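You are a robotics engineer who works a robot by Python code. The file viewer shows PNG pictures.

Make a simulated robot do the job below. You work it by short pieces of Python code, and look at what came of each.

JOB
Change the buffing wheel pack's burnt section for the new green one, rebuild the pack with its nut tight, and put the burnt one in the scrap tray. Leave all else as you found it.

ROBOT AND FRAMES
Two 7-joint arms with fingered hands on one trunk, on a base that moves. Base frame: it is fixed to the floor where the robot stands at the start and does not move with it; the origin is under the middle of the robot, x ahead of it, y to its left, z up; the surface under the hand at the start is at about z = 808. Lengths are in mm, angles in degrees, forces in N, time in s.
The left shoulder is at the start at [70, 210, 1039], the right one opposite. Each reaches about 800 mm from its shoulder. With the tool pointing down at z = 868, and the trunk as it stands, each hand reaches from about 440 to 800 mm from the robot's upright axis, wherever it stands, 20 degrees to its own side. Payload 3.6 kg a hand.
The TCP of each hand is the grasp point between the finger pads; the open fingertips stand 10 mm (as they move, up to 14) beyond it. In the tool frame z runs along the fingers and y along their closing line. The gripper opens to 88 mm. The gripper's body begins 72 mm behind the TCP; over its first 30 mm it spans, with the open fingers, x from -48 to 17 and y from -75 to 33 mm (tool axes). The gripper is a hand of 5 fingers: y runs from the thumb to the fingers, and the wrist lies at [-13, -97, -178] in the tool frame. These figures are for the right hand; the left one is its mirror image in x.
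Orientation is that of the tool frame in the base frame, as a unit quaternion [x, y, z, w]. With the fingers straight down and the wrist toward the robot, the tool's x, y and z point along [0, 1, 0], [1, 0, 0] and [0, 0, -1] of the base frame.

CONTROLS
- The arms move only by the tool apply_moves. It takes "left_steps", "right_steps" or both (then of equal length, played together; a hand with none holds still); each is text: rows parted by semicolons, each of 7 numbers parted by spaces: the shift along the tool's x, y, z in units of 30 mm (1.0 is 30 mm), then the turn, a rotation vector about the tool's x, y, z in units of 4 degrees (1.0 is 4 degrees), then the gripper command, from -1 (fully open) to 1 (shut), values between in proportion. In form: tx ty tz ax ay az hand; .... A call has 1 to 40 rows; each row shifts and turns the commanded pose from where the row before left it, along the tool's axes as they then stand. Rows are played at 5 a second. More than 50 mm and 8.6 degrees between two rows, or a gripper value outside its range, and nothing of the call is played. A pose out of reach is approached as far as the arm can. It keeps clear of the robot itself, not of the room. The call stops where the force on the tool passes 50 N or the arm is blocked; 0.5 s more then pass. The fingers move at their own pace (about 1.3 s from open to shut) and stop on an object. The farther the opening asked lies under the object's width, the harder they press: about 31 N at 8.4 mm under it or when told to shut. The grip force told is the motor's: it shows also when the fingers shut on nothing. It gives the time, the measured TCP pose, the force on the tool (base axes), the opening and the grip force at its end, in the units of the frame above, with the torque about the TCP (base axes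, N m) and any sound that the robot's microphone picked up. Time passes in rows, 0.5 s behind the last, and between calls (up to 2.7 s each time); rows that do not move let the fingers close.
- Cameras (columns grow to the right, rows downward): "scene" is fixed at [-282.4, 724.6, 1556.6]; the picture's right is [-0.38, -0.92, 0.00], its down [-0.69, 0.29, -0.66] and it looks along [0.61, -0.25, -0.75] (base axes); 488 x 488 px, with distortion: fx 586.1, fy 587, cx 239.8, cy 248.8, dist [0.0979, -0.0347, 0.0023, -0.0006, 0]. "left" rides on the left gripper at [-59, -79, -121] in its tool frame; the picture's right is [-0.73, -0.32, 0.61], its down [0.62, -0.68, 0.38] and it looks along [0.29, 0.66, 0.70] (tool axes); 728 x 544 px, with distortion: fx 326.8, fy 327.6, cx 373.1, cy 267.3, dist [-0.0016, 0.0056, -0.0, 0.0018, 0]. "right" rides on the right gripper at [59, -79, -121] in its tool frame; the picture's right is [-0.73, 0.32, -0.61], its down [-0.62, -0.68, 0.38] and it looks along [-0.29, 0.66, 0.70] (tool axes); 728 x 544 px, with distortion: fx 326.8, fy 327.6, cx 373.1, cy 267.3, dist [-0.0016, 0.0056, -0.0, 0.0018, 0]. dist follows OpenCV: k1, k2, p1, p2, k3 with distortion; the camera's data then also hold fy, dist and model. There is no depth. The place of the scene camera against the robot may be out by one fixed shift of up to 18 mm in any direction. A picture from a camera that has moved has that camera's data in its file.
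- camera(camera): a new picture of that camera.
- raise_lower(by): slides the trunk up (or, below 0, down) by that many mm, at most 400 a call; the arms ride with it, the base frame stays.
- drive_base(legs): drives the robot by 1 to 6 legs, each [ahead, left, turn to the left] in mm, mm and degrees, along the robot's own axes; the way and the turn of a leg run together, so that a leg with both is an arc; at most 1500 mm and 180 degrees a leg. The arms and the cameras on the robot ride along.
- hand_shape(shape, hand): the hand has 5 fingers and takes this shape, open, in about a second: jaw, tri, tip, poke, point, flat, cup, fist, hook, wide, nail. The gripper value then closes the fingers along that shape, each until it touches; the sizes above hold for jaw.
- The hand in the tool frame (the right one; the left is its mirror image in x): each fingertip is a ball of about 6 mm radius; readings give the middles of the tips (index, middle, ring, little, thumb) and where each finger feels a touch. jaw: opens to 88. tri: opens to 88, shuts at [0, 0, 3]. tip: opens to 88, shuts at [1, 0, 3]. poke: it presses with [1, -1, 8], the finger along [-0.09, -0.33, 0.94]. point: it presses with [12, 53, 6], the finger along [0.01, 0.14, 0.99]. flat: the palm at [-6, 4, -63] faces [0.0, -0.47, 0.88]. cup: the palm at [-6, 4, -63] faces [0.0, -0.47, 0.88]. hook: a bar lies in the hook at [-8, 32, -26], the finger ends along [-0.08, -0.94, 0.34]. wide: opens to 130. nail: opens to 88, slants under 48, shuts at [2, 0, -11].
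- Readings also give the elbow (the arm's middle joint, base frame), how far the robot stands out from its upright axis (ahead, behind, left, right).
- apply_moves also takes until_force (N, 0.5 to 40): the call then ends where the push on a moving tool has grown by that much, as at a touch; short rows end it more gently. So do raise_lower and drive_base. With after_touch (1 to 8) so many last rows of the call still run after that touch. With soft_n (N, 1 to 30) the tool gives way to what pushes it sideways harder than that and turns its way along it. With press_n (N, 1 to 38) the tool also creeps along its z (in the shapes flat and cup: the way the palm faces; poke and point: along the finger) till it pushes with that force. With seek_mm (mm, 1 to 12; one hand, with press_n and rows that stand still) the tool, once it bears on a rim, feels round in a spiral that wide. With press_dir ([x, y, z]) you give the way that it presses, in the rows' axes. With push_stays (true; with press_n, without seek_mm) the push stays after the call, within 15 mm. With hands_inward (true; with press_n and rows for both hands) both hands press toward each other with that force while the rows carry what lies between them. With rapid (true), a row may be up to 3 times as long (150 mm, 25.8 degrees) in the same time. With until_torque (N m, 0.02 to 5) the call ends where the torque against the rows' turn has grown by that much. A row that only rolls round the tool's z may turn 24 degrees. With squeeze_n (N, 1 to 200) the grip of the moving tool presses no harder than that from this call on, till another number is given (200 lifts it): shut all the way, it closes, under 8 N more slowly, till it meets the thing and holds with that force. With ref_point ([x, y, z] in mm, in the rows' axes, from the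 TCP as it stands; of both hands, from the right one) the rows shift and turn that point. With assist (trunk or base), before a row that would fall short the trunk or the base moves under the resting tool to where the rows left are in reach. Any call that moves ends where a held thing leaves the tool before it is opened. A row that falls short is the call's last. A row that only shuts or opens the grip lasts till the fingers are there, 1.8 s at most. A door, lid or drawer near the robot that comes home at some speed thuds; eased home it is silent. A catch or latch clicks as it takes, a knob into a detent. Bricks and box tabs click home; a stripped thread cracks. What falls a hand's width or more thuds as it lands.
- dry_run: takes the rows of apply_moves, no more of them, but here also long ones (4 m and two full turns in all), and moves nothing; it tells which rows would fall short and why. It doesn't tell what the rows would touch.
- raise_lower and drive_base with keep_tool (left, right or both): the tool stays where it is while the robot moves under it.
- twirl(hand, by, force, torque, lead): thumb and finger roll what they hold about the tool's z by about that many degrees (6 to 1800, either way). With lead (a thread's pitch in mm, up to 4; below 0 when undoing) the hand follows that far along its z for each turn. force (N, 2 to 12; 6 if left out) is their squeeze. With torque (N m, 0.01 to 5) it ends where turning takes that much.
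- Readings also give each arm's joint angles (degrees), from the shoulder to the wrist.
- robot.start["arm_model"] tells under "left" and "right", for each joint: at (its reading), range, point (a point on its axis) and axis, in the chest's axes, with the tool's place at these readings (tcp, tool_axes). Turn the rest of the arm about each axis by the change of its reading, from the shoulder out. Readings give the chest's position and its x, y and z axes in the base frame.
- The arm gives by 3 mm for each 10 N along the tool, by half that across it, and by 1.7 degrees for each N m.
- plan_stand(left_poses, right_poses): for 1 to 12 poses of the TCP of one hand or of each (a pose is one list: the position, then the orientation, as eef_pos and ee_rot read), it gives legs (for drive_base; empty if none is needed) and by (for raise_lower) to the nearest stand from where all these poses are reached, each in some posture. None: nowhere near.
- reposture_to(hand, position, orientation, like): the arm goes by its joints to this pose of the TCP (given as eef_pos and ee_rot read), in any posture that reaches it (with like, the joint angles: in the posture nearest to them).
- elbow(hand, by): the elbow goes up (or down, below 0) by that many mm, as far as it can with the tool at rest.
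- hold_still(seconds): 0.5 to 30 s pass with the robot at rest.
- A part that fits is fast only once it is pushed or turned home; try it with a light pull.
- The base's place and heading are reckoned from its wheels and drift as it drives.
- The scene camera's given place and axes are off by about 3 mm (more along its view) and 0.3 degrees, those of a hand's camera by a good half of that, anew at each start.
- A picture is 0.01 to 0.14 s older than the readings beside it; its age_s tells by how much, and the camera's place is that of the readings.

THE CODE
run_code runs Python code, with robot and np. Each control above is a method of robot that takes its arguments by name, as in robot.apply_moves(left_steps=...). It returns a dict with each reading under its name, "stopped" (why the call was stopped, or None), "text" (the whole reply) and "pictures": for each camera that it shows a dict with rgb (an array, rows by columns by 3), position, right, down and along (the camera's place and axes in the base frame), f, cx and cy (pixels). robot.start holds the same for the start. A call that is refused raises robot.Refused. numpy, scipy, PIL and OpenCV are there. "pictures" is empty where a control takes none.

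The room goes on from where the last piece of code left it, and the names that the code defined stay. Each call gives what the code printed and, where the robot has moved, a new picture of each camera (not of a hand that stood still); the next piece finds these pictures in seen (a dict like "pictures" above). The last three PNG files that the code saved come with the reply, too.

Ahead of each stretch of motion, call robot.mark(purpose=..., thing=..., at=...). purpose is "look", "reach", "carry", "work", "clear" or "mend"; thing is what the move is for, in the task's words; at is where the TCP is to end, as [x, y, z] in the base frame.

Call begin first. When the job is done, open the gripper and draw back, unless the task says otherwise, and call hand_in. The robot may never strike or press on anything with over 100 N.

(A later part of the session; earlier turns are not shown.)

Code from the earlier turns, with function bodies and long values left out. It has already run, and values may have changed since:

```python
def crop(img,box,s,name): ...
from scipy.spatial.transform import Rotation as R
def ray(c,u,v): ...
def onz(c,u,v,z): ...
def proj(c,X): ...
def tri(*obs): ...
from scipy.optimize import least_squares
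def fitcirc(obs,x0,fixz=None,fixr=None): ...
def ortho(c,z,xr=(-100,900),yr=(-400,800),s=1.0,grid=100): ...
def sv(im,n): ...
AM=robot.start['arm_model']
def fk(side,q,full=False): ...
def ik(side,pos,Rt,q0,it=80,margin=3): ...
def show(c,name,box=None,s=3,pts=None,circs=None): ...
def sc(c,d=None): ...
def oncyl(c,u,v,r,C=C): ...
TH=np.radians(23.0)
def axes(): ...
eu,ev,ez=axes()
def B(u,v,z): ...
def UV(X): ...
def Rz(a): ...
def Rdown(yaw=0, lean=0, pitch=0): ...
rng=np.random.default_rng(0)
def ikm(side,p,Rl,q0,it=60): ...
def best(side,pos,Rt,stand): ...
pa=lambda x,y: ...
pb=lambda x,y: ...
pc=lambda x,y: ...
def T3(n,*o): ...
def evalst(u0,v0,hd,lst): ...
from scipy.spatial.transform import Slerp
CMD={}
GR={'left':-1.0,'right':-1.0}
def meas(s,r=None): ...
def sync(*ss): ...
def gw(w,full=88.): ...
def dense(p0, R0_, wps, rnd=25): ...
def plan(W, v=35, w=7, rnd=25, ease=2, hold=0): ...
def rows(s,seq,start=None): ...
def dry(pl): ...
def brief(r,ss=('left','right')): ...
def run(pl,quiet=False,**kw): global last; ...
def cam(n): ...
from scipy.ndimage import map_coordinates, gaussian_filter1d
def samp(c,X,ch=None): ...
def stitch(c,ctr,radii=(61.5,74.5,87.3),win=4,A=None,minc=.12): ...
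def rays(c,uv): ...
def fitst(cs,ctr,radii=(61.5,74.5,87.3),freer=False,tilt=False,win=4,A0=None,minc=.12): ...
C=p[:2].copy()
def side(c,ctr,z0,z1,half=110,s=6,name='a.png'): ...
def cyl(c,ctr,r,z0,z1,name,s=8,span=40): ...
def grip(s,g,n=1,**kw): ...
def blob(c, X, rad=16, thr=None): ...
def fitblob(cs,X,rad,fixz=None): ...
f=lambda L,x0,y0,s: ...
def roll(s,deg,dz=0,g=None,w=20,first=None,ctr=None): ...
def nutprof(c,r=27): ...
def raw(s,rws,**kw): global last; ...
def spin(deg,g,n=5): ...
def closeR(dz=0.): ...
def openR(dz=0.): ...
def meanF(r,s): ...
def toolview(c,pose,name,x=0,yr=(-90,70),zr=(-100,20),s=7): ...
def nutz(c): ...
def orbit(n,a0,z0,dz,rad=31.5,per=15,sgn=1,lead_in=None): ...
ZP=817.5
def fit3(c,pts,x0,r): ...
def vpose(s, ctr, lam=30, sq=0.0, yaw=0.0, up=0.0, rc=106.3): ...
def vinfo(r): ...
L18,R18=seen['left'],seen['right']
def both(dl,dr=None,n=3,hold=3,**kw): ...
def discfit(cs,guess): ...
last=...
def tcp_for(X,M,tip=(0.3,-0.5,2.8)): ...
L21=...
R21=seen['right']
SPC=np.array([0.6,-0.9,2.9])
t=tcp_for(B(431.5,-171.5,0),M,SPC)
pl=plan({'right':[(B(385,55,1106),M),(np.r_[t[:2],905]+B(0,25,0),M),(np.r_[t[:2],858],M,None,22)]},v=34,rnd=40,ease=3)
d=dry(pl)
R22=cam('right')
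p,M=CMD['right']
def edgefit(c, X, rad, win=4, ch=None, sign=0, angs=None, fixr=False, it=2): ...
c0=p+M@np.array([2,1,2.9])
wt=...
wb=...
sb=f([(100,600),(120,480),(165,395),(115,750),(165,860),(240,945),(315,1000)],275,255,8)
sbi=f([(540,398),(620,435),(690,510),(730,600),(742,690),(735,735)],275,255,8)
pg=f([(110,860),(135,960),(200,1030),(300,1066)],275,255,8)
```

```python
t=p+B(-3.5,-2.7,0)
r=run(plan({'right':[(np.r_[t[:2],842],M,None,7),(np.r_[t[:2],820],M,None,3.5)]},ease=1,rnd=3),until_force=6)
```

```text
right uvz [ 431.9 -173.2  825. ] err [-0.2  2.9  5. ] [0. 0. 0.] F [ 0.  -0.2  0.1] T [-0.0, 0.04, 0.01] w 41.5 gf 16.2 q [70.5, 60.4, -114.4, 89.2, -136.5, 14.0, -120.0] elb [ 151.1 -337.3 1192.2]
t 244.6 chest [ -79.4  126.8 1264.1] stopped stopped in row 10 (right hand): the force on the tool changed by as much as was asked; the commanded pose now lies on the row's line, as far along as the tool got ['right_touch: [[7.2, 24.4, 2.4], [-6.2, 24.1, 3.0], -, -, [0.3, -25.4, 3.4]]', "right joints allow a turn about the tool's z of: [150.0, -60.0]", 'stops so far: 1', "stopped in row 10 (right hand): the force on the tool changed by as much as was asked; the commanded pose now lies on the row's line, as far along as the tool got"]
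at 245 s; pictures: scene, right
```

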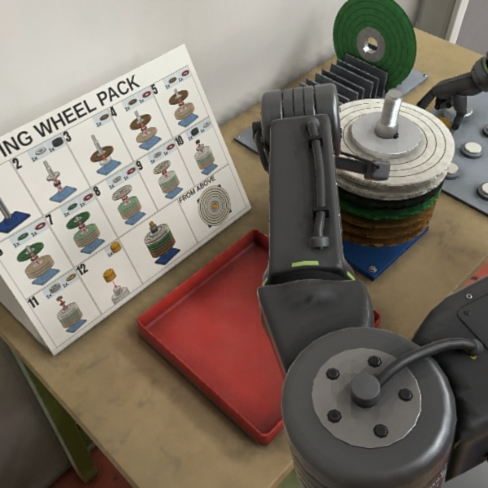

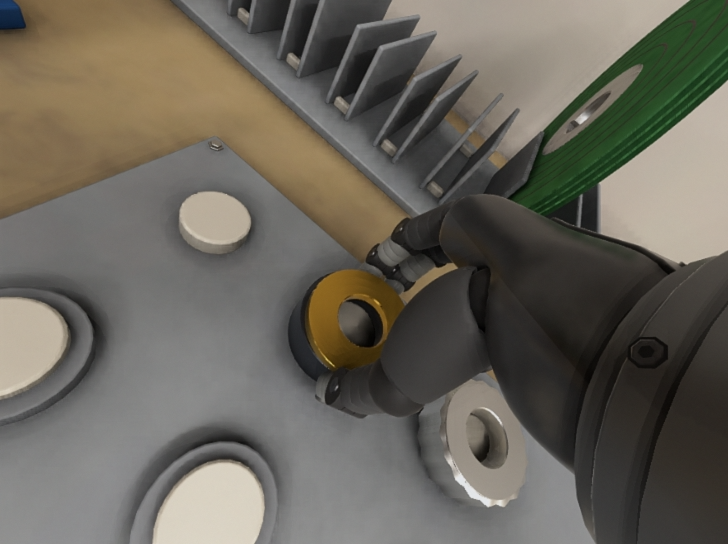

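```python
SPPEG=meas('right')
def stand_now():
    c=UV(last['chest position']); return (c[0],c[1],c[2]-1037,0)
def allsol(side,pos,Rt,stand=None,n=14):
    u0,v0,dz,hd=stand or stand_now(); Rb=Rz(np.degrees(TH)+hd); ch=B(u0,v0,1037+dz)
    p=Rb.T@(pos-ch); Rl=Rb.T@Rt; rg=np.array(AM[side]['range']); out={}
    for i in range(n):
        q0=np.array([rng.uniform(0,130),rng.uniform(0,100),rng.uniform(-130,30),rng.uniform(60,125),rng.uniform(-160,160),rng.uniform(-70,70),rng.uniform(-160,160)])
        q=ikm(side,p,Rl,q0,it=40)
        if q is None: continue
        m=np.minimum(q-rg[:,0],rg[:,1]-q); k=(q[5]>0,q[6]>0)
        if k not in out or m.min()>out[k][0]: out[k]=(m.min(),q)
    return sorted([(int(m),q.round().astype(int).tolist()) for m,q in out.values()],reverse=True)
for yaw in (0,30,45,60,75,90):
    print(yaw,allsol('right',B(373,136,1010),Rdown(yaw,-45),n=8),'|',allsol('right',B(349,-88,822),Rdown(yaw,-45),n=8))
for yaw in (0,-45,-60,-90):
    print('L',yaw,allsol('left',B(373,136,1010),Rdown(yaw,45),n=8))
```

```text
0 [] | [(15, [-9, -7, -14, 102, -58, -65, 6])]
30 [(5, [119, -17, -136, 112, -120, 75, -88]), (5, [118, -16, -135, 112, 60, -76, 92])] | [(30, [-16, 12, -19, 113, -32, -50, -11]), (13, [-19, 0, -9, 113, 151, 43, 153])]
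45 [(8, [118, -10, -136, 119, 43, -73, 89]), (8, [118, -10, -136, 119, -137, 73, -92]), (3, [0, -19, -38, 119, 139, 78, 141])] | [(29, [-2, 43, -45, 115, -24, -50, 12]), (29, [-15, 27, -23, 115, -18, -43, -15]), (8, [22, 53, -76, 115, 155, 59, -146]), (0, [-16, 25, -21, 115, 163, 42, 162])]
60 [(9, [111, 3, -134, 125, 25, -71, 75]), (4, [-1, -15, -34, 125, 157, 76, 125]), (3, [1, -13, -35, 125, -22, -77, -52])] | [(29, [-5, 48, -39, 114, -13, -34, -2]), (14, [51, 58, -111, 114, 149, 49, -131]), (12, [-21, -1, 6, 114, -151, 44, 87])]
75 [(16, [92, 25, -118, 128, 13, -64, 42])] | [(32, [10, 60, -58, 111, -13, -20, 5]), (25, [54, 62, -112, 111, 138, 30, -129])]
90 [(16, [78, 37, -103, 127, 18, -49, 12]), (9, [34, 30, -56, 127, -155, 64, 148])] | [(37, [18, 64, -65, 106, 46, -5, -57])]
L 0 [(0, [118, -23, -138, 96, 88, -80, 95]), (0, [118, -23, -138, 96, -93, 81, -85])]
L -45 [(7, [118, -7, -138, 123, 40, -73, 90]), (7, [118, -7, -138, 123, -140, 73, -90]), (3, [-1, -17, -36, 123, -38, -78, -42]), (3, [-2, -18, -36, 123, 142, 77, 138])]
L -60 [(8, [109, 10, -133, 128, 22, -72, 71]), (6, [111, 7, -135, 128, -158, 71, -105]), (3, [-1, -13, -32, 128, -19, -77, -55])]
L -90 [(15, [75, 42, -100, 129, 19, -47, 8]), (11, [31, 33, -52, 129, -152, 63, 145]), (0, [83, 40, -108, 129, -164, 45, -164])]
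at 245 s; pictures: none, as the robot has not moved
```

```python
def Rzy(z,y):
    z=np.array(z,float); z/=np.linalg.norm(z); y=np.array(y,float); y=y-z*(y@z); y/=np.linalg.norm(y); return np.c_[np.cross(y,z),y,z]
def Rside(az,pitch=0,thumb='up'):
    # hand stands at azimuth az round the axis (0 = near side, +90 = right side), z points to the axis, pitch>0 tips z down
    n=B(np.cos(np.radians(az)),np.sin(np.radians(az)),0); z=n*np.cos(np.radians(pitch))-ez*np.sin(np.radians(pitch))
    return Rzy(z,-ez if thumb=='up' else ez),n
for dz in (130,230):
  stn=(-79,127,dz,0); print('--- trunk',dz)
  for az in (45,70,90,110,135):
    for pit in (-10,30):
        M_,n=Rside(az,pit); print('R side',az,pit,allsol('right',B(373,136,990)-88*n,M_,stn,n=6)[:3])
stn=(-79,127,130,0)
print('rack front',allsol('right',B(543,-110,911),Rzy(eu,-ev),stn,8))
print('rack 45',allsol('right',B(569,-110,973),Rzy(eu-ez,-ev),stn,8))
print('rack top -v',allsol('right',B(631,-110,999),Rzy(-ez,-ev),stn,8))
print('rack top +v',allsol('right',B(631,-110,999),Rzy(-ez,ev),stn,8))
print('ring',allsol('right',B(373,136,990),Rdown(0,40),stn,8),allsol('right',B(373,136,990),Rdown(45,40),stn,8))
print('left flange C1',allsol('left',B(349,-88,822),Rdown(-90,45),stn,8))
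```

```text
--- trunk 130
R side 45 -10 []
R side 45 30 [(3, [118, 40, -119, 141, 74, -54, -120]), (3, [117, 40, -119, 141, -106, 54, 60])]
R side 70 -10 [(12, [14, 53, -26, 131, 82, -48, 153]), (10, [-56, 131, 22, 131, -92, -18, -7])]
R side 70 30 []
R side 90 -10 [(34, [77, 62, -95, 110, -38, 40, -78]), (33, [57, 60, -70, 110, 127, -48, 113])]
R side 90 30 [(26, [111, 48, -117, 115, -69, 55, -33]), (25, [113, 47, -119, 115, 112, -53, 146])]
R side 110 -10 [(17, [92, 44, -115, 84, -16, 64, -103]), (11, [75, 46, -88, 84, 145, -69, 89])]
R side 110 30 [(20, [112, 38, -121, 97, 128, -61, 113]), (20, [112, 37, -122, 97, -51, 60, -67])]
R side 135 -10 []
R side 135 30 [(9, [112, 19, -130, 72, -34, 72, -104]), (7, [109, 21, -126, 72, 141, -73, 78])]
--- trunk 230
R side 45 -10 [(7, [31, 58, -80, 136, -14, -38, -117]), (7, [-23, 14, -14, 136, -146, 53, -29]), (7, [-24, 10, -12, 136, 35, -55, 147])]
R side 45 30 [(7, [95, 40, -120, 137, -129, 57, 64]), (7, [94, 40, -119, 137, 51, -58, -117])]
R side 70 -10 [(24, [79, 60, -122, 120, -126, -4, 7]), (24, [41, 63, -76, 120, -84, 16, -45])]
R side 70 30 [(18, [90, 50, -112, 125, -107, 50, 9]), (6, [107, 43, -132, 125, 76, -36, -166])]
R side 90 -10 [(42, [63, 56, -94, 99, -36, 38, -93]), (34, [43, 54, -67, 99, 125, -47, 100])]
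R side 90 30 [(30, [92, 47, -112, 111, -84, 50, -32])]
R side 110 -10 [(17, [79, 38, -114, 73, -16, 63, -114]), (12, [64, 41, -88, 73, 143, -69, 78])]
R side 110 30 [(26, [96, 37, -117, 94, 116, -55, 113]), (25, [95, 38, -116, 94, -64, 55, -67])]
R side 135 -10 []
R side 135 30 [(14, [97, 20, -125, 68, -45, 67, -104]), (13, [96, 20, -124, 68, 134, -67, 76])]
rack front [(26, [13, 3, -17, 89, 104, 55, -13]), (6, [11, -4, -8, 89, -82, -47, 165])]
rack 45 [(5, [113, 22, -139, 92, -122, 75, 5]), (3, [35, -19, 7, 92, 124, 78, -90]), (3, [35, -19, 7, 92, -56, -78, 90]), (0, [116, 18, -145, 92, 62, -71, -172])]
rack top -v []
rack top +v []
ring [(14, [94, 43, -105, 130, 35, -50, 125]), (14, [86, 44, -96, 130, -143, 53, -62])] [(39, [86, 42, -94, 105, 114, -38, 17]), (15, [67, 40, -70, 105, -81, 52, -157]), (13, [116, 31, -133, 105, -5, 21, 152])]
left flange C1 [(21, [50, -1, -91, 92, 4, -56, 2])]
at 245 s; pictures: none, as the robot has not moved
```

```python
def trace(side,wps,dz,q=None,n=6,verbose=True):
    u0,v0,_,hd=stand_now(); Rb=Rz(np.degrees(TH)); ch=B(u0,v0,1037+dz); rg=np.array(AM[side]['range'])
    q=np.array(last[side+'_joint angles'] if q is None else q,float); T,A=fk(side,q); p0=Rb@T+ch; M0=Rb@A; out=[]
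    for p1,M1 in wps:
        sl=Slerp([0,1],R.from_matrix(np.array([M0,M1]))); worst=99
        for i in range(1,n+1):
            q2=ikm(side,Rb.T@(p0+(p1-p0)*i/n-ch),Rb.T@sl(i/n).as_matrix(),q,it=30)
            if q2 is None: worst=-1; continue
            q=q2; worst=min(worst,np.minimum(q-rg[:,0],rg[:,1]-q).min())
        pts=fk(side,q,True)[2]@Rb.T+ch
        out.append((int(worst),q.round().astype(int).tolist(),UV(pts[3]).round().astype(int).tolist(),UV(pts[5]).round().astype(int).tolist())); p0,M0=p1,M1
    if verbose:
        for o in out: print('   ',o)
    return out
for dz in (100,230):
  for yaw in (45,60,75):
    print(dz,yaw); M=Rdown(yaw,-45)
    trace('right',[(B(400,-60,1000),Rdown(20,0)),(B(373,136,1100),M),(B(373,136,1010),M),(B(373,136,1095),M),(B(600,0,1000),Rdown(75,-45)),(B(631,0,878),Rdown(75,-45))],dz,n=4)
```

```text
100 45
    (18, [119, 61, -115, 125, -106, 56, -130], [144, -342, 1208], [313, -105, 1178])
    (15, [148, 5, -120, 121, -105, 62, -121], [162, -90, 1392], [222, 150, 1235])
    (17, [139, -2, -127, 124, -119, 64, -105], [203, -51, 1356], [222, 150, 1145])
    (18, [149, 5, -121, 121, -105, 61, -120], [162, -86, 1392], [222, 150, 1230])
    (0, [124, 23, -147, 87, -119, 3, -168], [241, -191, 1278], [462, -63, 1134])
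    (2, [99, 24, -134, 71, -146, 4, -155], [277, -190, 1165], [493, -63, 1013])
100 60
    (18, [119, 61, -115, 125, -106, 56, -130], [144, -342, 1208], [313, -105, 1178])
    (13, [142, 17, -116, 127, -116, 58, -132], [185, -148, 1366], [223, 110, 1235])
    (13, [133, 9, -125, 130, -134, 60, -114], [223, -111, 1335], [223, 110, 1145])
    (14, [142, 16, -117, 127, -117, 57, -130], [185, -145, 1367], [223, 110, 1230])
    (0, [124, 23, -147, 87, -119, 3, -168], [241, -191, 1278], [462, -63, 1134])
    (2, [99, 24, -134, 71, -146, 4, -155], [277, -190, 1165], [493, -63, 1013])
100 75
    (18, [119, 61, -115, 125, -106, 56, -130], [144, -342, 1208], [313, -105, 1178])
    (12, [138, 26, -115, 129, -120, 47, -146], [191, -196, 1341], [235, 73, 1235])
    (11, [121, 25, -117, 133, -142, 56, -136], [244, -190, 1274], [235, 73, 1145])
    (11, [137, 26, -116, 130, -122, 47, -144], [192, -195, 1341], [235, 73, 1230])
    (0, [124, 23, -147, 87, -119, 3, -168], [241, -191, 1278], [462, -63, 1134])
    (2, [99, 24, -134, 71, -146, 4, -155], [277, -190, 1165], [493, -63, 1013])
230 45
    (21, [89, 62, -107, 123, -132, 51, -122], [159, -341, 1256], [313, -105, 1178])
    (14, [133, -5, -129, 124, -125, 67, -99], [224, -37, 1460], [222, 150, 1235])
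    (7, [117, -9, -136, 119, -138, 74, -92], [266, -15, 1383], [222, 150, 1145])
    (9, [132, -5, -130, 124, -126, 67, -98], [226, -34, 1457], [222, 150, 1230])
    (9, [97, 31, -127, 81, -151, 11, -158], [265, -221, 1283], [462, -64, 1135])
    (7, [74, 20, -117, 51, -156, 0, -164], [271, -166, 1174], [493, -63, 1013])
230 60
    (21, [89, 62, -107, 123, -132, 51, -122], [159, -341, 1256], [313, -105, 1178])
    (12, [128, 6, -129, 130, -141, 64, -109], [243, -97, 1440], [223, 110, 1235])
    (8, [112, 2, -135, 125, -155, 71, -103], [281, -76, 1363], [223, 110, 1145])
    (11, [127, 6, -129, 130, -142, 64, -108], [245, -94, 1437], [223, 110, 1230])
    (9, [97, 31, -127, 81, -150, 11, -159], [265, -221, 1283], [462, -64, 1135])
    (7, [74, 20, -117, 51, -157, 0, -163], [271, -166, 1174], [493, -63, 1013])
230 75
    (21, [89, 62, -107, 123, -132, 51, -122], [159, -341, 1256], [313, -105, 1178])
    (10, [112, 24, -118, 133, -150, 60, -135], [262, -188, 1365], [235, 73, 1235])
    (-1, [94, 26, -116, 129, -163, 65, -140], [276, -196, 1275], [235, 72, 1167])
    (0, [110, 25, -117, 132, -151, 61, -136], [265, -190, 1356], [235, 73, 1230])
    (9, [97, 31, -127, 81, -151, 11, -158], [265, -221, 1283], [462, -63, 1135])
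    (7, [74, 20, -117, 51, -156, 0, -164], [271, -166, 1174], [493, -63, 1013])
at 245 s; pictures: none, as the robot has not moved
```

```python
robot.mark(purpose="clear",thing="spacer with its washer",at=B(425,-150,900).round().tolist())
r=grip('right',gw(66),quiet=True); sync('right'); p,M=CMD['right']
robot.mark(purpose="reach",thing="flange",at=B(373,136,1010).round().tolist())
MF=Rdown(50,-45)
r=run(plan({'right':[(p+[0,0,45],M,gw(66),25),(B(410,-70,1060),Rdown(20,-5),-1.),(B(395,20,1225),Rdown(35,-25))]},v=42,rnd=40))
r=robot.raise_lower(by=-110,keep_tool='left'); last=r; sync(); brief(r)
r=robot.hand_shape(shape='wide',hand='right'); last=r; print(r['right_fingertips'],r['right_grip_width']); GR['right']=-1.
pl=plan({'right':[(B(373,136,1100),MF,gw(116,130))]},v=30); d=dry(pl)
d=dry(plan({'right':[(B(373,136,1100),MF,gw(116,130)),(B(373,136,1012),MF)]},v=30))
```

```text
right uvz [ 394.4   19.6 1225.1] err [-0.6 -0.4  0.1] [ 0.  -0.2  0.3] F [-0.7 -0.  -0.4] T [0.03, -0.03, 0.02] w 82.4 gf 0.1 q [131.7, 40.4, -110.6, 125.4, -104.1, 69.2, -134.5] elb [ 183.1 -260.5 1430. ]
t 250.1 chest [ -79.5  127.7 1269.6] stopped None ["right joints allow a turn about the tool's z of: [110.0, -20.0]", 'stops so far: 1']
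left uvz [ 339.2  340.1 1043.4] err [0. 0. 0.] [0. 0. 0.] F [ 0.1 -0.1 -0.1] T [0.01, -0.02, -0.01] w 83.6 gf 0.1 q [68.2, 73.4, -53.5, 124.3, 100.9, -69.6, -11.2] elb [  99.   625.5 1137.8]
right uvz [ 394.    17.3 1114.9] err [0. 0. 0.] [0. 0. 0.] F [0.1 0.9 0.2] T [-0.01, -0.02, 0.05] w 82.4 gf 0.1 q [132.0, 40.5, -111.5, 125.8, -104.6, 68.6, -134.0] elb [ 183.3 -260.9 1321.7]
t 252.5 chest [ -78.3  126.9 1163.7] stopped None ['stops so far: 1']
[[5.7, 69.4, -11.9], [-8.9, 68.8, -9.9], [-23.2, 65.8, -11.0], [-39.1, 57.8, -23.0], [-1.7, -69.4, -11.8]] 128.2
{'right': 7} every row is in reach
right fingertips at the last pose, as now bent (base frame): [[299.0, 343.0, 1105.0], [310.0, 338.0, 1114.0], [318.0, 332.0, 1125.0], [318.0, 324.0, 1144.0], [263.0, 207.0, 1110.0]]
{'right': 9} every row is in reach
right fingertips at the last pose, as now bent (base frame): [[299.0, 343.0, 1017.0], [309.0, 338.0, 1026.0], [318.0, 332.0, 1037.0], [318.0, 324.0, 1056.0], [262.0, 207.0, 1022.0]]
at 253 s; pictures: scene, right
```

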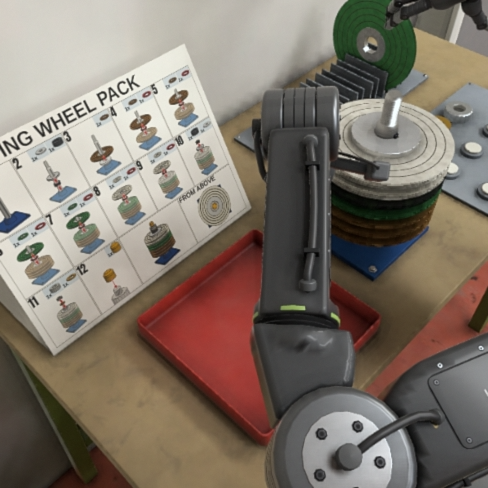

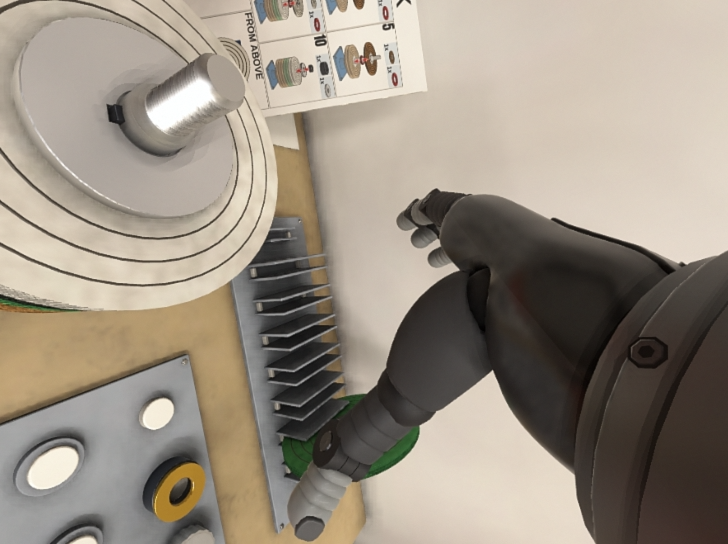

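```python
R23=seen['right']
r=run(plan({'right':[(B(373,136,1098),MF,gw(110,130))]},v=30)); print(r['right_fingertips']); sync('right')
R24=cam('right'); discfit([R23,R24],[*C,1003])
print(edgefit(R23,[*C,1013],50.5,4,0,0))
```

```text
right uvz [ 372.2  138.  1097.1] err [-0.8  2.  -0.9] [ 0.1  0.2 -0.4] F [-0.  -0.3 -0.2] T [-0.0, -0.01, 0.03] w 110.6 gf 0.0 q [137.1, 11.2, -114.8, 125.2, -115.2, 69.3, -122.6] elb [ 204.9 -117.9 1377.6]
t 255.4 chest [ -78.8  128.8 1161.1] stopped None ["right joints allow a turn about the tool's z of: [50.0, -30.0]", 'stops so far: 1']
[[4.9, 59.3, -3.6], [-9.4, 60.5, -4.5], [-23.1, 61.8, -5.4], [-35.8, 58.2, -24.4], [-0.1, -61.2, -4.4]]
ctr [ 372.8  137.2 1002.7] tilt(u,v) [ 0.  -0.2] 0.06 [151]
ctr [ 371.7  138.3 1002.1] tilt(u,v) [0.1 0.1] 0.06 [222]
[ 373.   138.7 1013.    51.4    0.7   69. ]
at 255 s; pictures: scene, right
```

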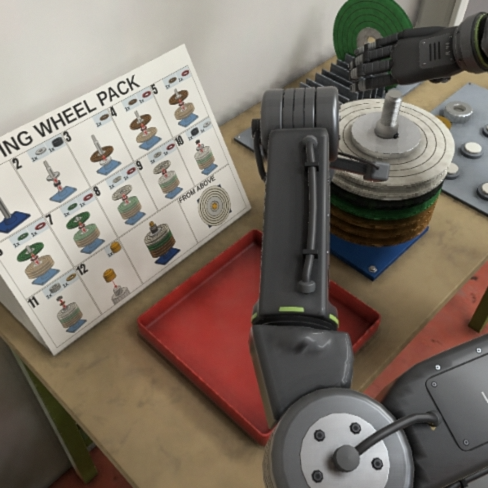

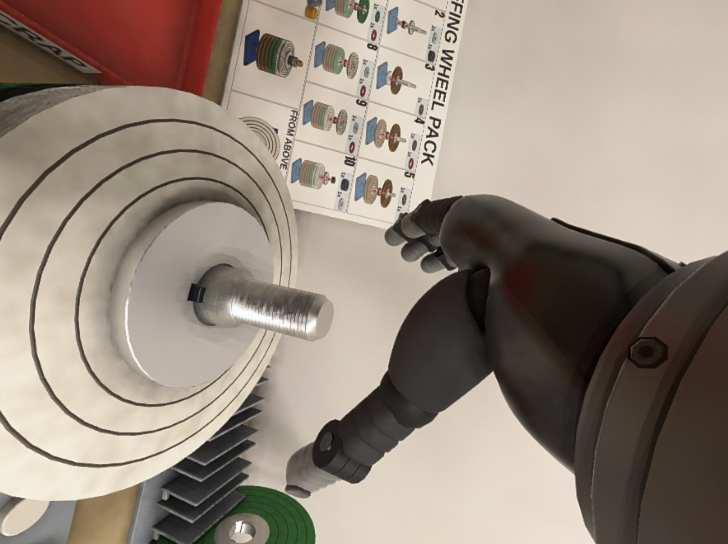

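```python
def level(M0,a,b):
    d=M0@(np.array(a)-np.array(b)); h=np.r_[d[:2],0]; ax=np.cross(d,h); ang=np.arcsin(np.linalg.norm(ax)/np.linalg.norm(d)/np.linalg.norm(h))
    return R.from_rotvec(ax/np.linalg.norm(ax)*ang).as_matrix()@M0
fa,fb=np.array([5,54.3,-.4]),np.array([0,-54.7,-1.1])
MF=level(Rdown(50,-50),fa,fb); FM=(fa+fb)/2
CU,CV=372.8,136.5
tF=B(CU,CV,1011)-MF@FM; print(UV(tF))
r=run(plan({'right':[(tF+[0,0,45],MF,None,22),(tF+[0,0,9],MF,None,14)]},ease=1,rnd=5)); 
if not r['stopped'] and np.abs(r['right_wrist_force']).max()<3:
    sync('right'); r=run(plan({'right':[(tF+[0,0,-10],MF)]},v=2.5,ease=0),until_force=4); print(r['right_fingertips'])
    p,M=meas('right'); print(UV(p+np.array(r['right_fingertips'])@M.T))
L25=cam('left'); show(L25,'a.png',(270,0,560,230),5)
```

```text
[ 374.6  135.2 1012.4]
right uvz [ 375.1  134.5 1023.1] err [ 0.5 -0.7  1.7] [-0.3 -0.1  0.2] F [-0.9  0.7 -0.5] T [0.01, -0.01, -0.01] w 110.6 gf 0.0 q [128.4, 3.3, -123.2, 128.5, -132.7, 76.7, -107.9] elb [ 237.9  -74.8 1338.4]
t 257.1 chest [ -78.7  128.8 1161.1] stopped None ["right joints allow a turn about the tool's z of: [20.0, -40.0]", 'stops so far: 1']
right uvz [ 375.6  134.7 1008.2] err [ 1.  -0.5  5.8] [0.3 0.1 0.1] F [-0.5  0.   3.4] T [-0.05, 0.11, -0.07] w 111.0 gf 0.0 q [126.2, 2.5, -124.8, 128.1, -135.2, 77.1, -106.0] elb [ 245.3  -73.7 1330.8]
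t 259.6 chest [ -79.2  128.7 1161.1] stopped stopped in row 9 (right hand): the force on the tool changed by as much as was asked; the commanded pose now lies on the row's line, as far along as the tool got ['right_touch: [[8.7, 61.2, -1.5], -, -, -, [3.1, -62.7, -2.2]]', "right joints allow a turn about the tool's z of: [20.0, -40.0]", 'stops so far: 1', "stopped in row 9 (right hand): the force on the tool changed by as much as was asked; the commanded pose now lies on the row's line, as far along as the tool got"]
[[4.5, 59.8, -5.0], [-9.4, 60.5, -4.5], [-23.1, 61.8, -5.4], [-35.8, 58.2, -24.4], [-0.6, -62.3, -5.2]]
[[ 408.8  184.9 1010.5]
 [ 416.2  179.1 1020.8]
 [ 423.   174.5 1031.9]
 [ 415.3  175.  1053.7]
 [ 332.8   89.2 1009.4]]
at 260 s; pictures: scene, right, a.png
```

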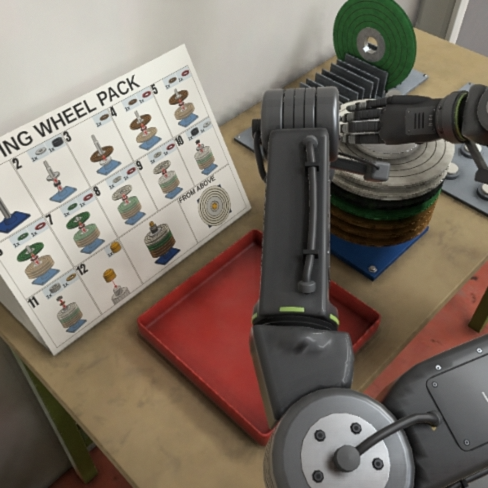

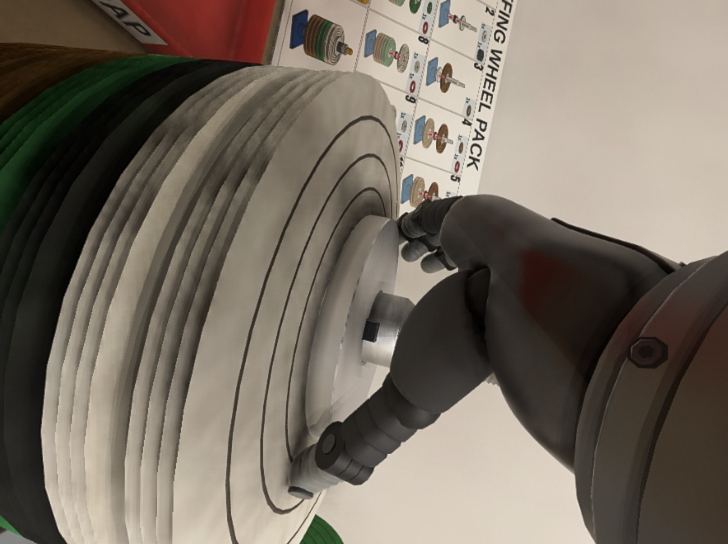

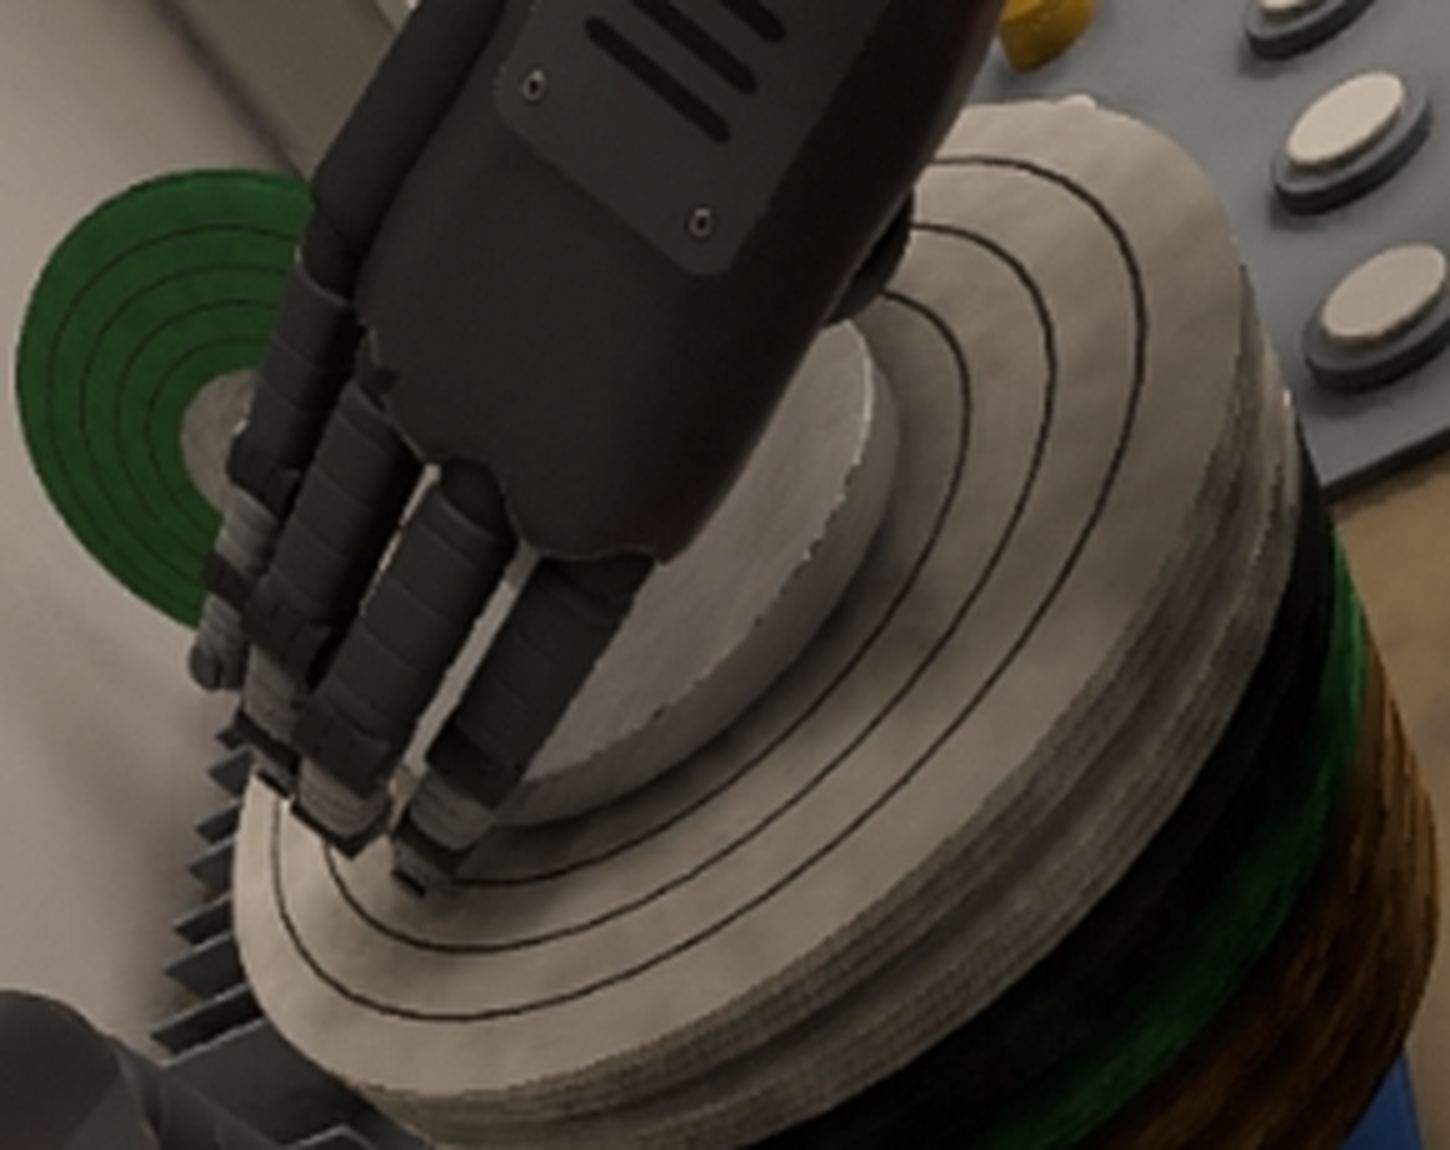

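```python
R25=seen['right']; p,M=CMD['right']; t=p+B(0,0.8,4.0); g=gw(86,130)
r=run({'right':[(p+(t-p)*.6,M,GR['right']),(t,M,g)]+[(t,M,g)]*4},squeeze_n=200); print(r['right_fingertips'])
p,M=meas('right'); print(UV(p+np.array(r['right_fingertips'])@M.T))
```

```text
right uvz [ 373.3  134.1 1011.3] err [-2.3 -1.4 -0.9] [-0.  -0.1  0.2] F [-5.1 -3.6  5. ] T [-0.02, 0.07, 0.02] w 81.3 gf 8.0 q [127.8, 1.8, -125.3, 128.3, -134.5, 75.9, -105.0] elb [ 242.   -68.6 1337.5]
t 261.4 chest [ -82.   126.9 1161.5] stopped None ['left_mean force: [0.31, 0.16, 0.06]', 'right_mean force: [-2.49, -4.31, 2.97]', 'right_touch: [[5.4, 52.1, -6.9], [-6.0, 49.8, 7.4], -, -, [-1.0, -47.1, -5.4]]', "right joints allow a turn about the tool's z of: [20.0, -40.0]", 'stops so far: 1']
[[4.4, 53.9, 0.3], [-9.0, 48.9, 2.1], [-23.1, 48.6, 0.2], [-35.5, 47.2, -15.8], [-1.3, -48.5, 0.4]]
[[ 405.8  177.3 1010.1]
 [ 410.1  166.8 1018.9]
 [ 415.4  161.2 1030.9]
 [ 410.8  162.2 1050.6]
 [ 343.2   96.1 1010. ]]
at 261 s; pictures: scene, right
```

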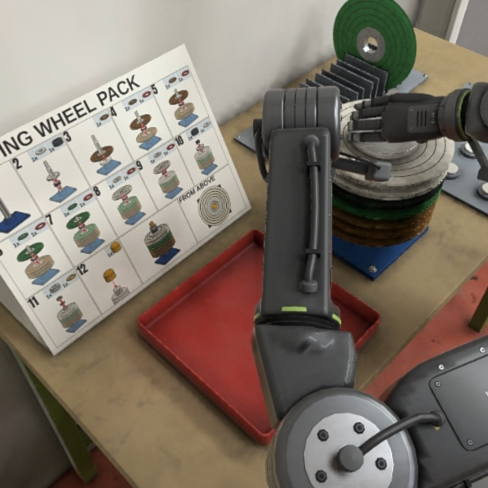

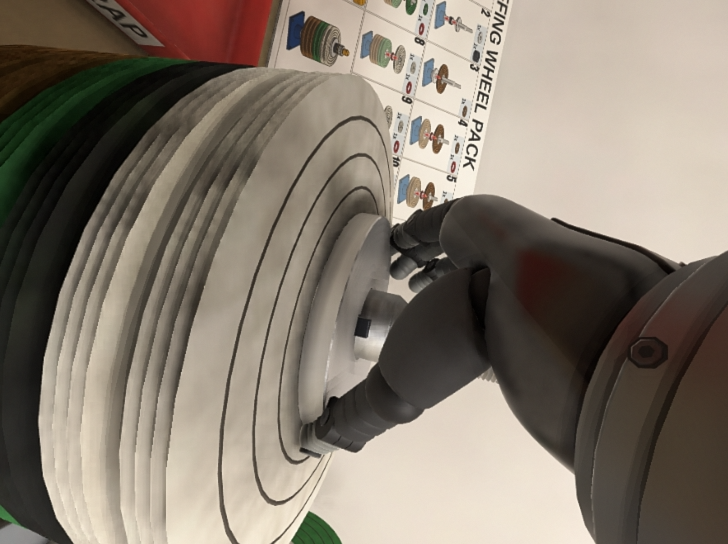

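```python
R26,L26=cam('right'),cam('left'); tp=p+np.array(r['right_fingertips'])@M.T
cz=[(*B(372,138,0)[:2],1013,50.5),(*B(372,138,0)[:2],1003,50.5)]
show(R26,'a.png',(270,340,400,490),8,pts=tp); show(R26,'b.png',(340,180,470,310),8,pts=tp); show(L26,'c.png',(320,100,440,200),10,pts=tp)
```

```text
at 261 s; pictures: a.png, b.png, c.png
```

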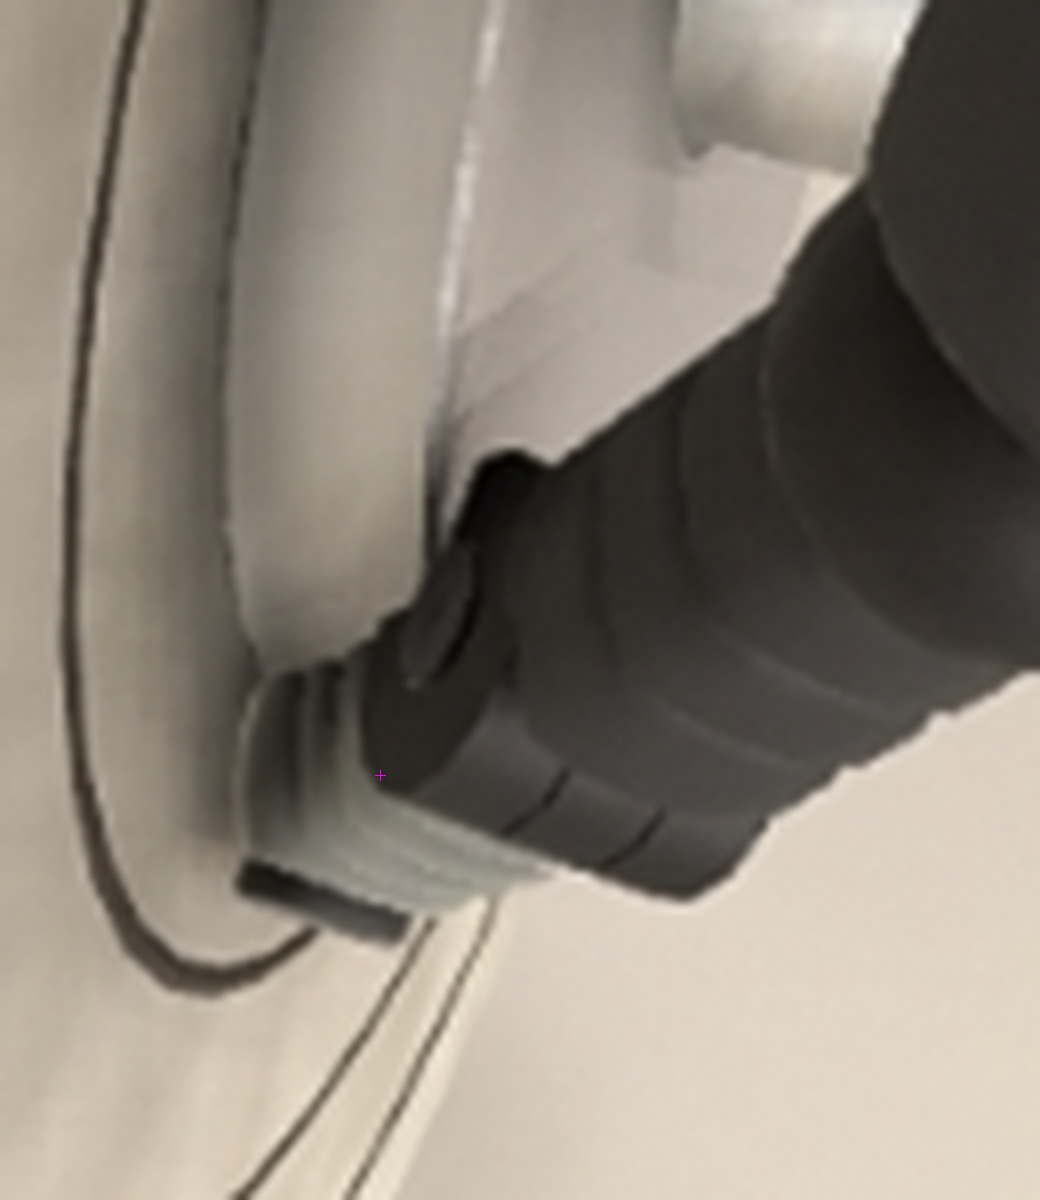

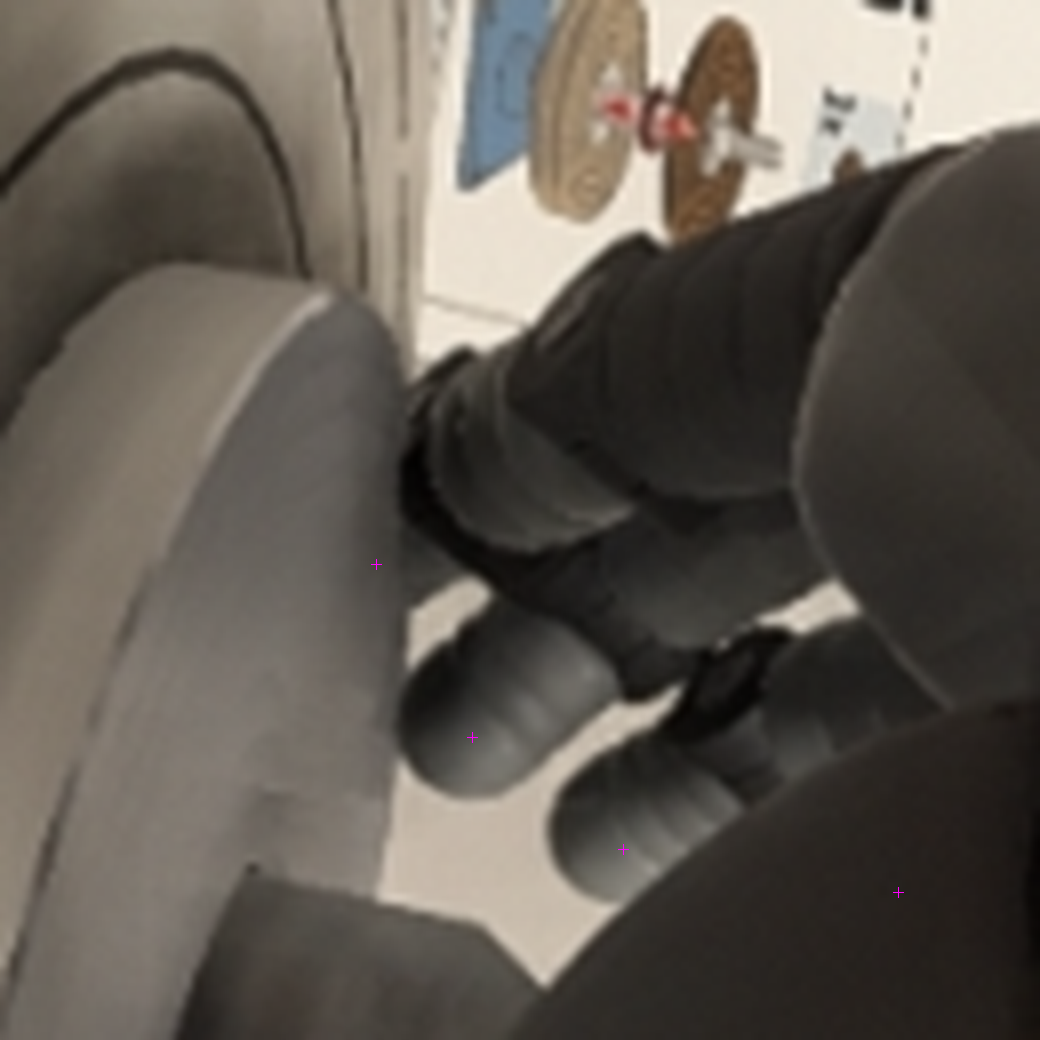

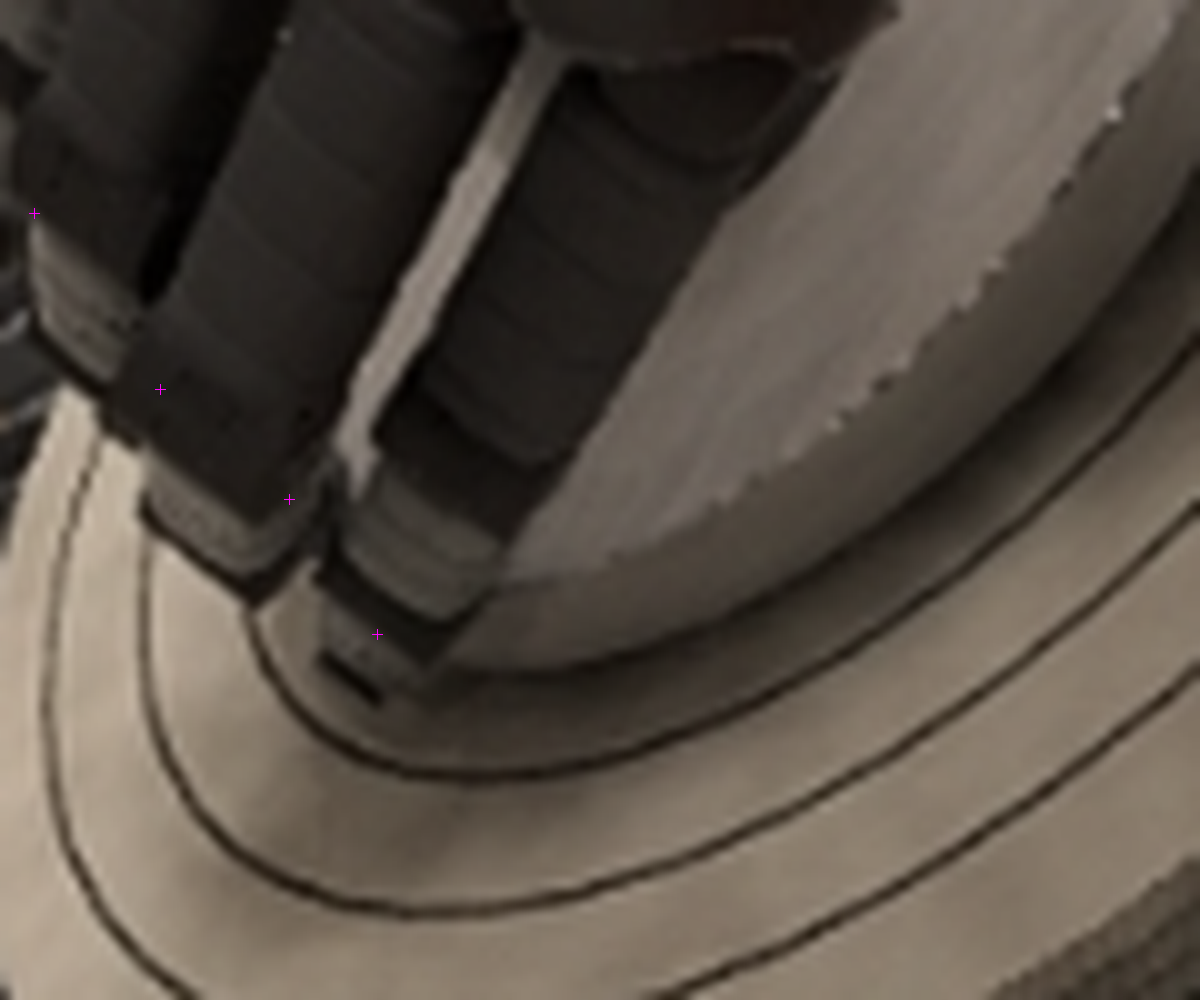

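```python
def tipinfo(r,s='right'):
    p,M=meas(s,r); t=np.array(r[s+'_fingertips']); T=r.get(s+'_touch'); print('tips',t[[0,1,2,4]].tolist(),'touch',T)
    print(' uvz',UV(p+t@M.T)[[0,1,2,4]].round(1).tolist())
p,M=CMD['right']; t=p-M[:,1]*2.0+[0,0,1.2]; g=gw(80,130)
r=run({'right':[(t,M,g)]*6}); tipinfo(r)
```

```text
right uvz [ 372.9  133.1 1013.6] err [-1.4 -1.   0.3] [ 0.1 -0.2  0.2] F [-1.9 -2.2  1.9] T [0.06, -0.02, 0.0] w 80.0 gf 25.6 q [128.0, 2.1, -125.2, 128.7, -134.5, 76.1, -104.9] elb [ 241.1  -70.5 1335.8]
t 263.3 chest [ -80.3  128.8 1161.9] stopped None ['left_mean force: [-0.1, -0.19, -0.11]', 'right_mean force: [-1.18, -2.05, 2.39]', 'right_touch: [[4.9, 52.5, -3.9], [-5.6, 50.3, 9.4], -, -, [0.3, -47.2, -2.7]]', "right joints allow a turn about the tool's z of: [20.0, -40.0]", 'stops so far: 1']
tips [[4.0, 53.3, -0.3], [-9.0, 48.9, 2.1], [-23.1, 48.6, 0.2], [-1.1, -48.1, 0.2]] touch [[4.9, 52.5, -3.9], [-5.6, 50.3, 9.4], None, None, [0.3, -47.2, -2.7]]
 uvz [[404.9, 175.9, 1013.1], [409.7, 165.7, 1021.3], [415.1, 160.2, 1033.3], [342.9, 95.5, 1012.2]]
at 263 s; pictures: scene
```

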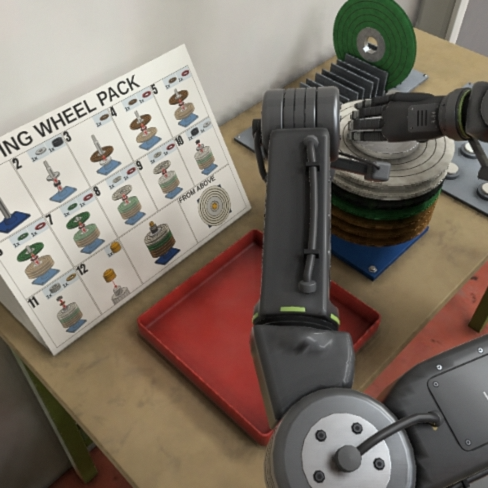

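```python
FL0=meas('right'); FL0c=CMD['right']
robot.mark(purpose="carry",thing="flange",at=B(631,0,880).round().tolist())
p,M=CMD['right']
r=run(plan({'right':[(p+[0,0,18],M)]},v=3.5,ease=1,hold=3),until_force=14); tipinfo(r)
R27,L27=cam('right'),cam('left'); show(R27,'a.png',(180,170,480,510),3.5); side(L27,C,985,1105,60,10,'b.png')
```

```text
right uvz [ 373.7  134.  1027.7] err [-0.6  0.  -3.6] [-0.  -0.1  0.2] F [ 0.8  0.5 -0.2] T [0.01, -0.0, 0.03] w 80.5 gf 0.1 q [130.3, 3.5, -123.7, 129.1, -132.1, 75.2, -106.9] elb [ 233.8  -77.6 1347.8]
t 265.3 chest [ -78.6  128.6 1161.4] stopped stopped in row 8 (right hand): the held thing left the tool; the commanded pose is now the measured one ["right joints allow a turn about the tool's z of: [20.0, -40.0]", 'stops so far: 1', 'stopped in row 8 (right hand): the held thing left the tool; the commanded pose is now the measured one']
tips [[5.5, 42.4, 3.8], [-8.8, 46.0, 3.1], [-22.7, 47.1, 0.0], [0.2, -46.2, 2.1]] touch None
 uvz [[400.4, 167.3, 1022.9], [409.1, 164.1, 1034.4], [414.6, 160.3, 1047.0], [345.3, 97.7, 1024.2]]
at 265 s; pictures: scene, right, a.png, b.png
```

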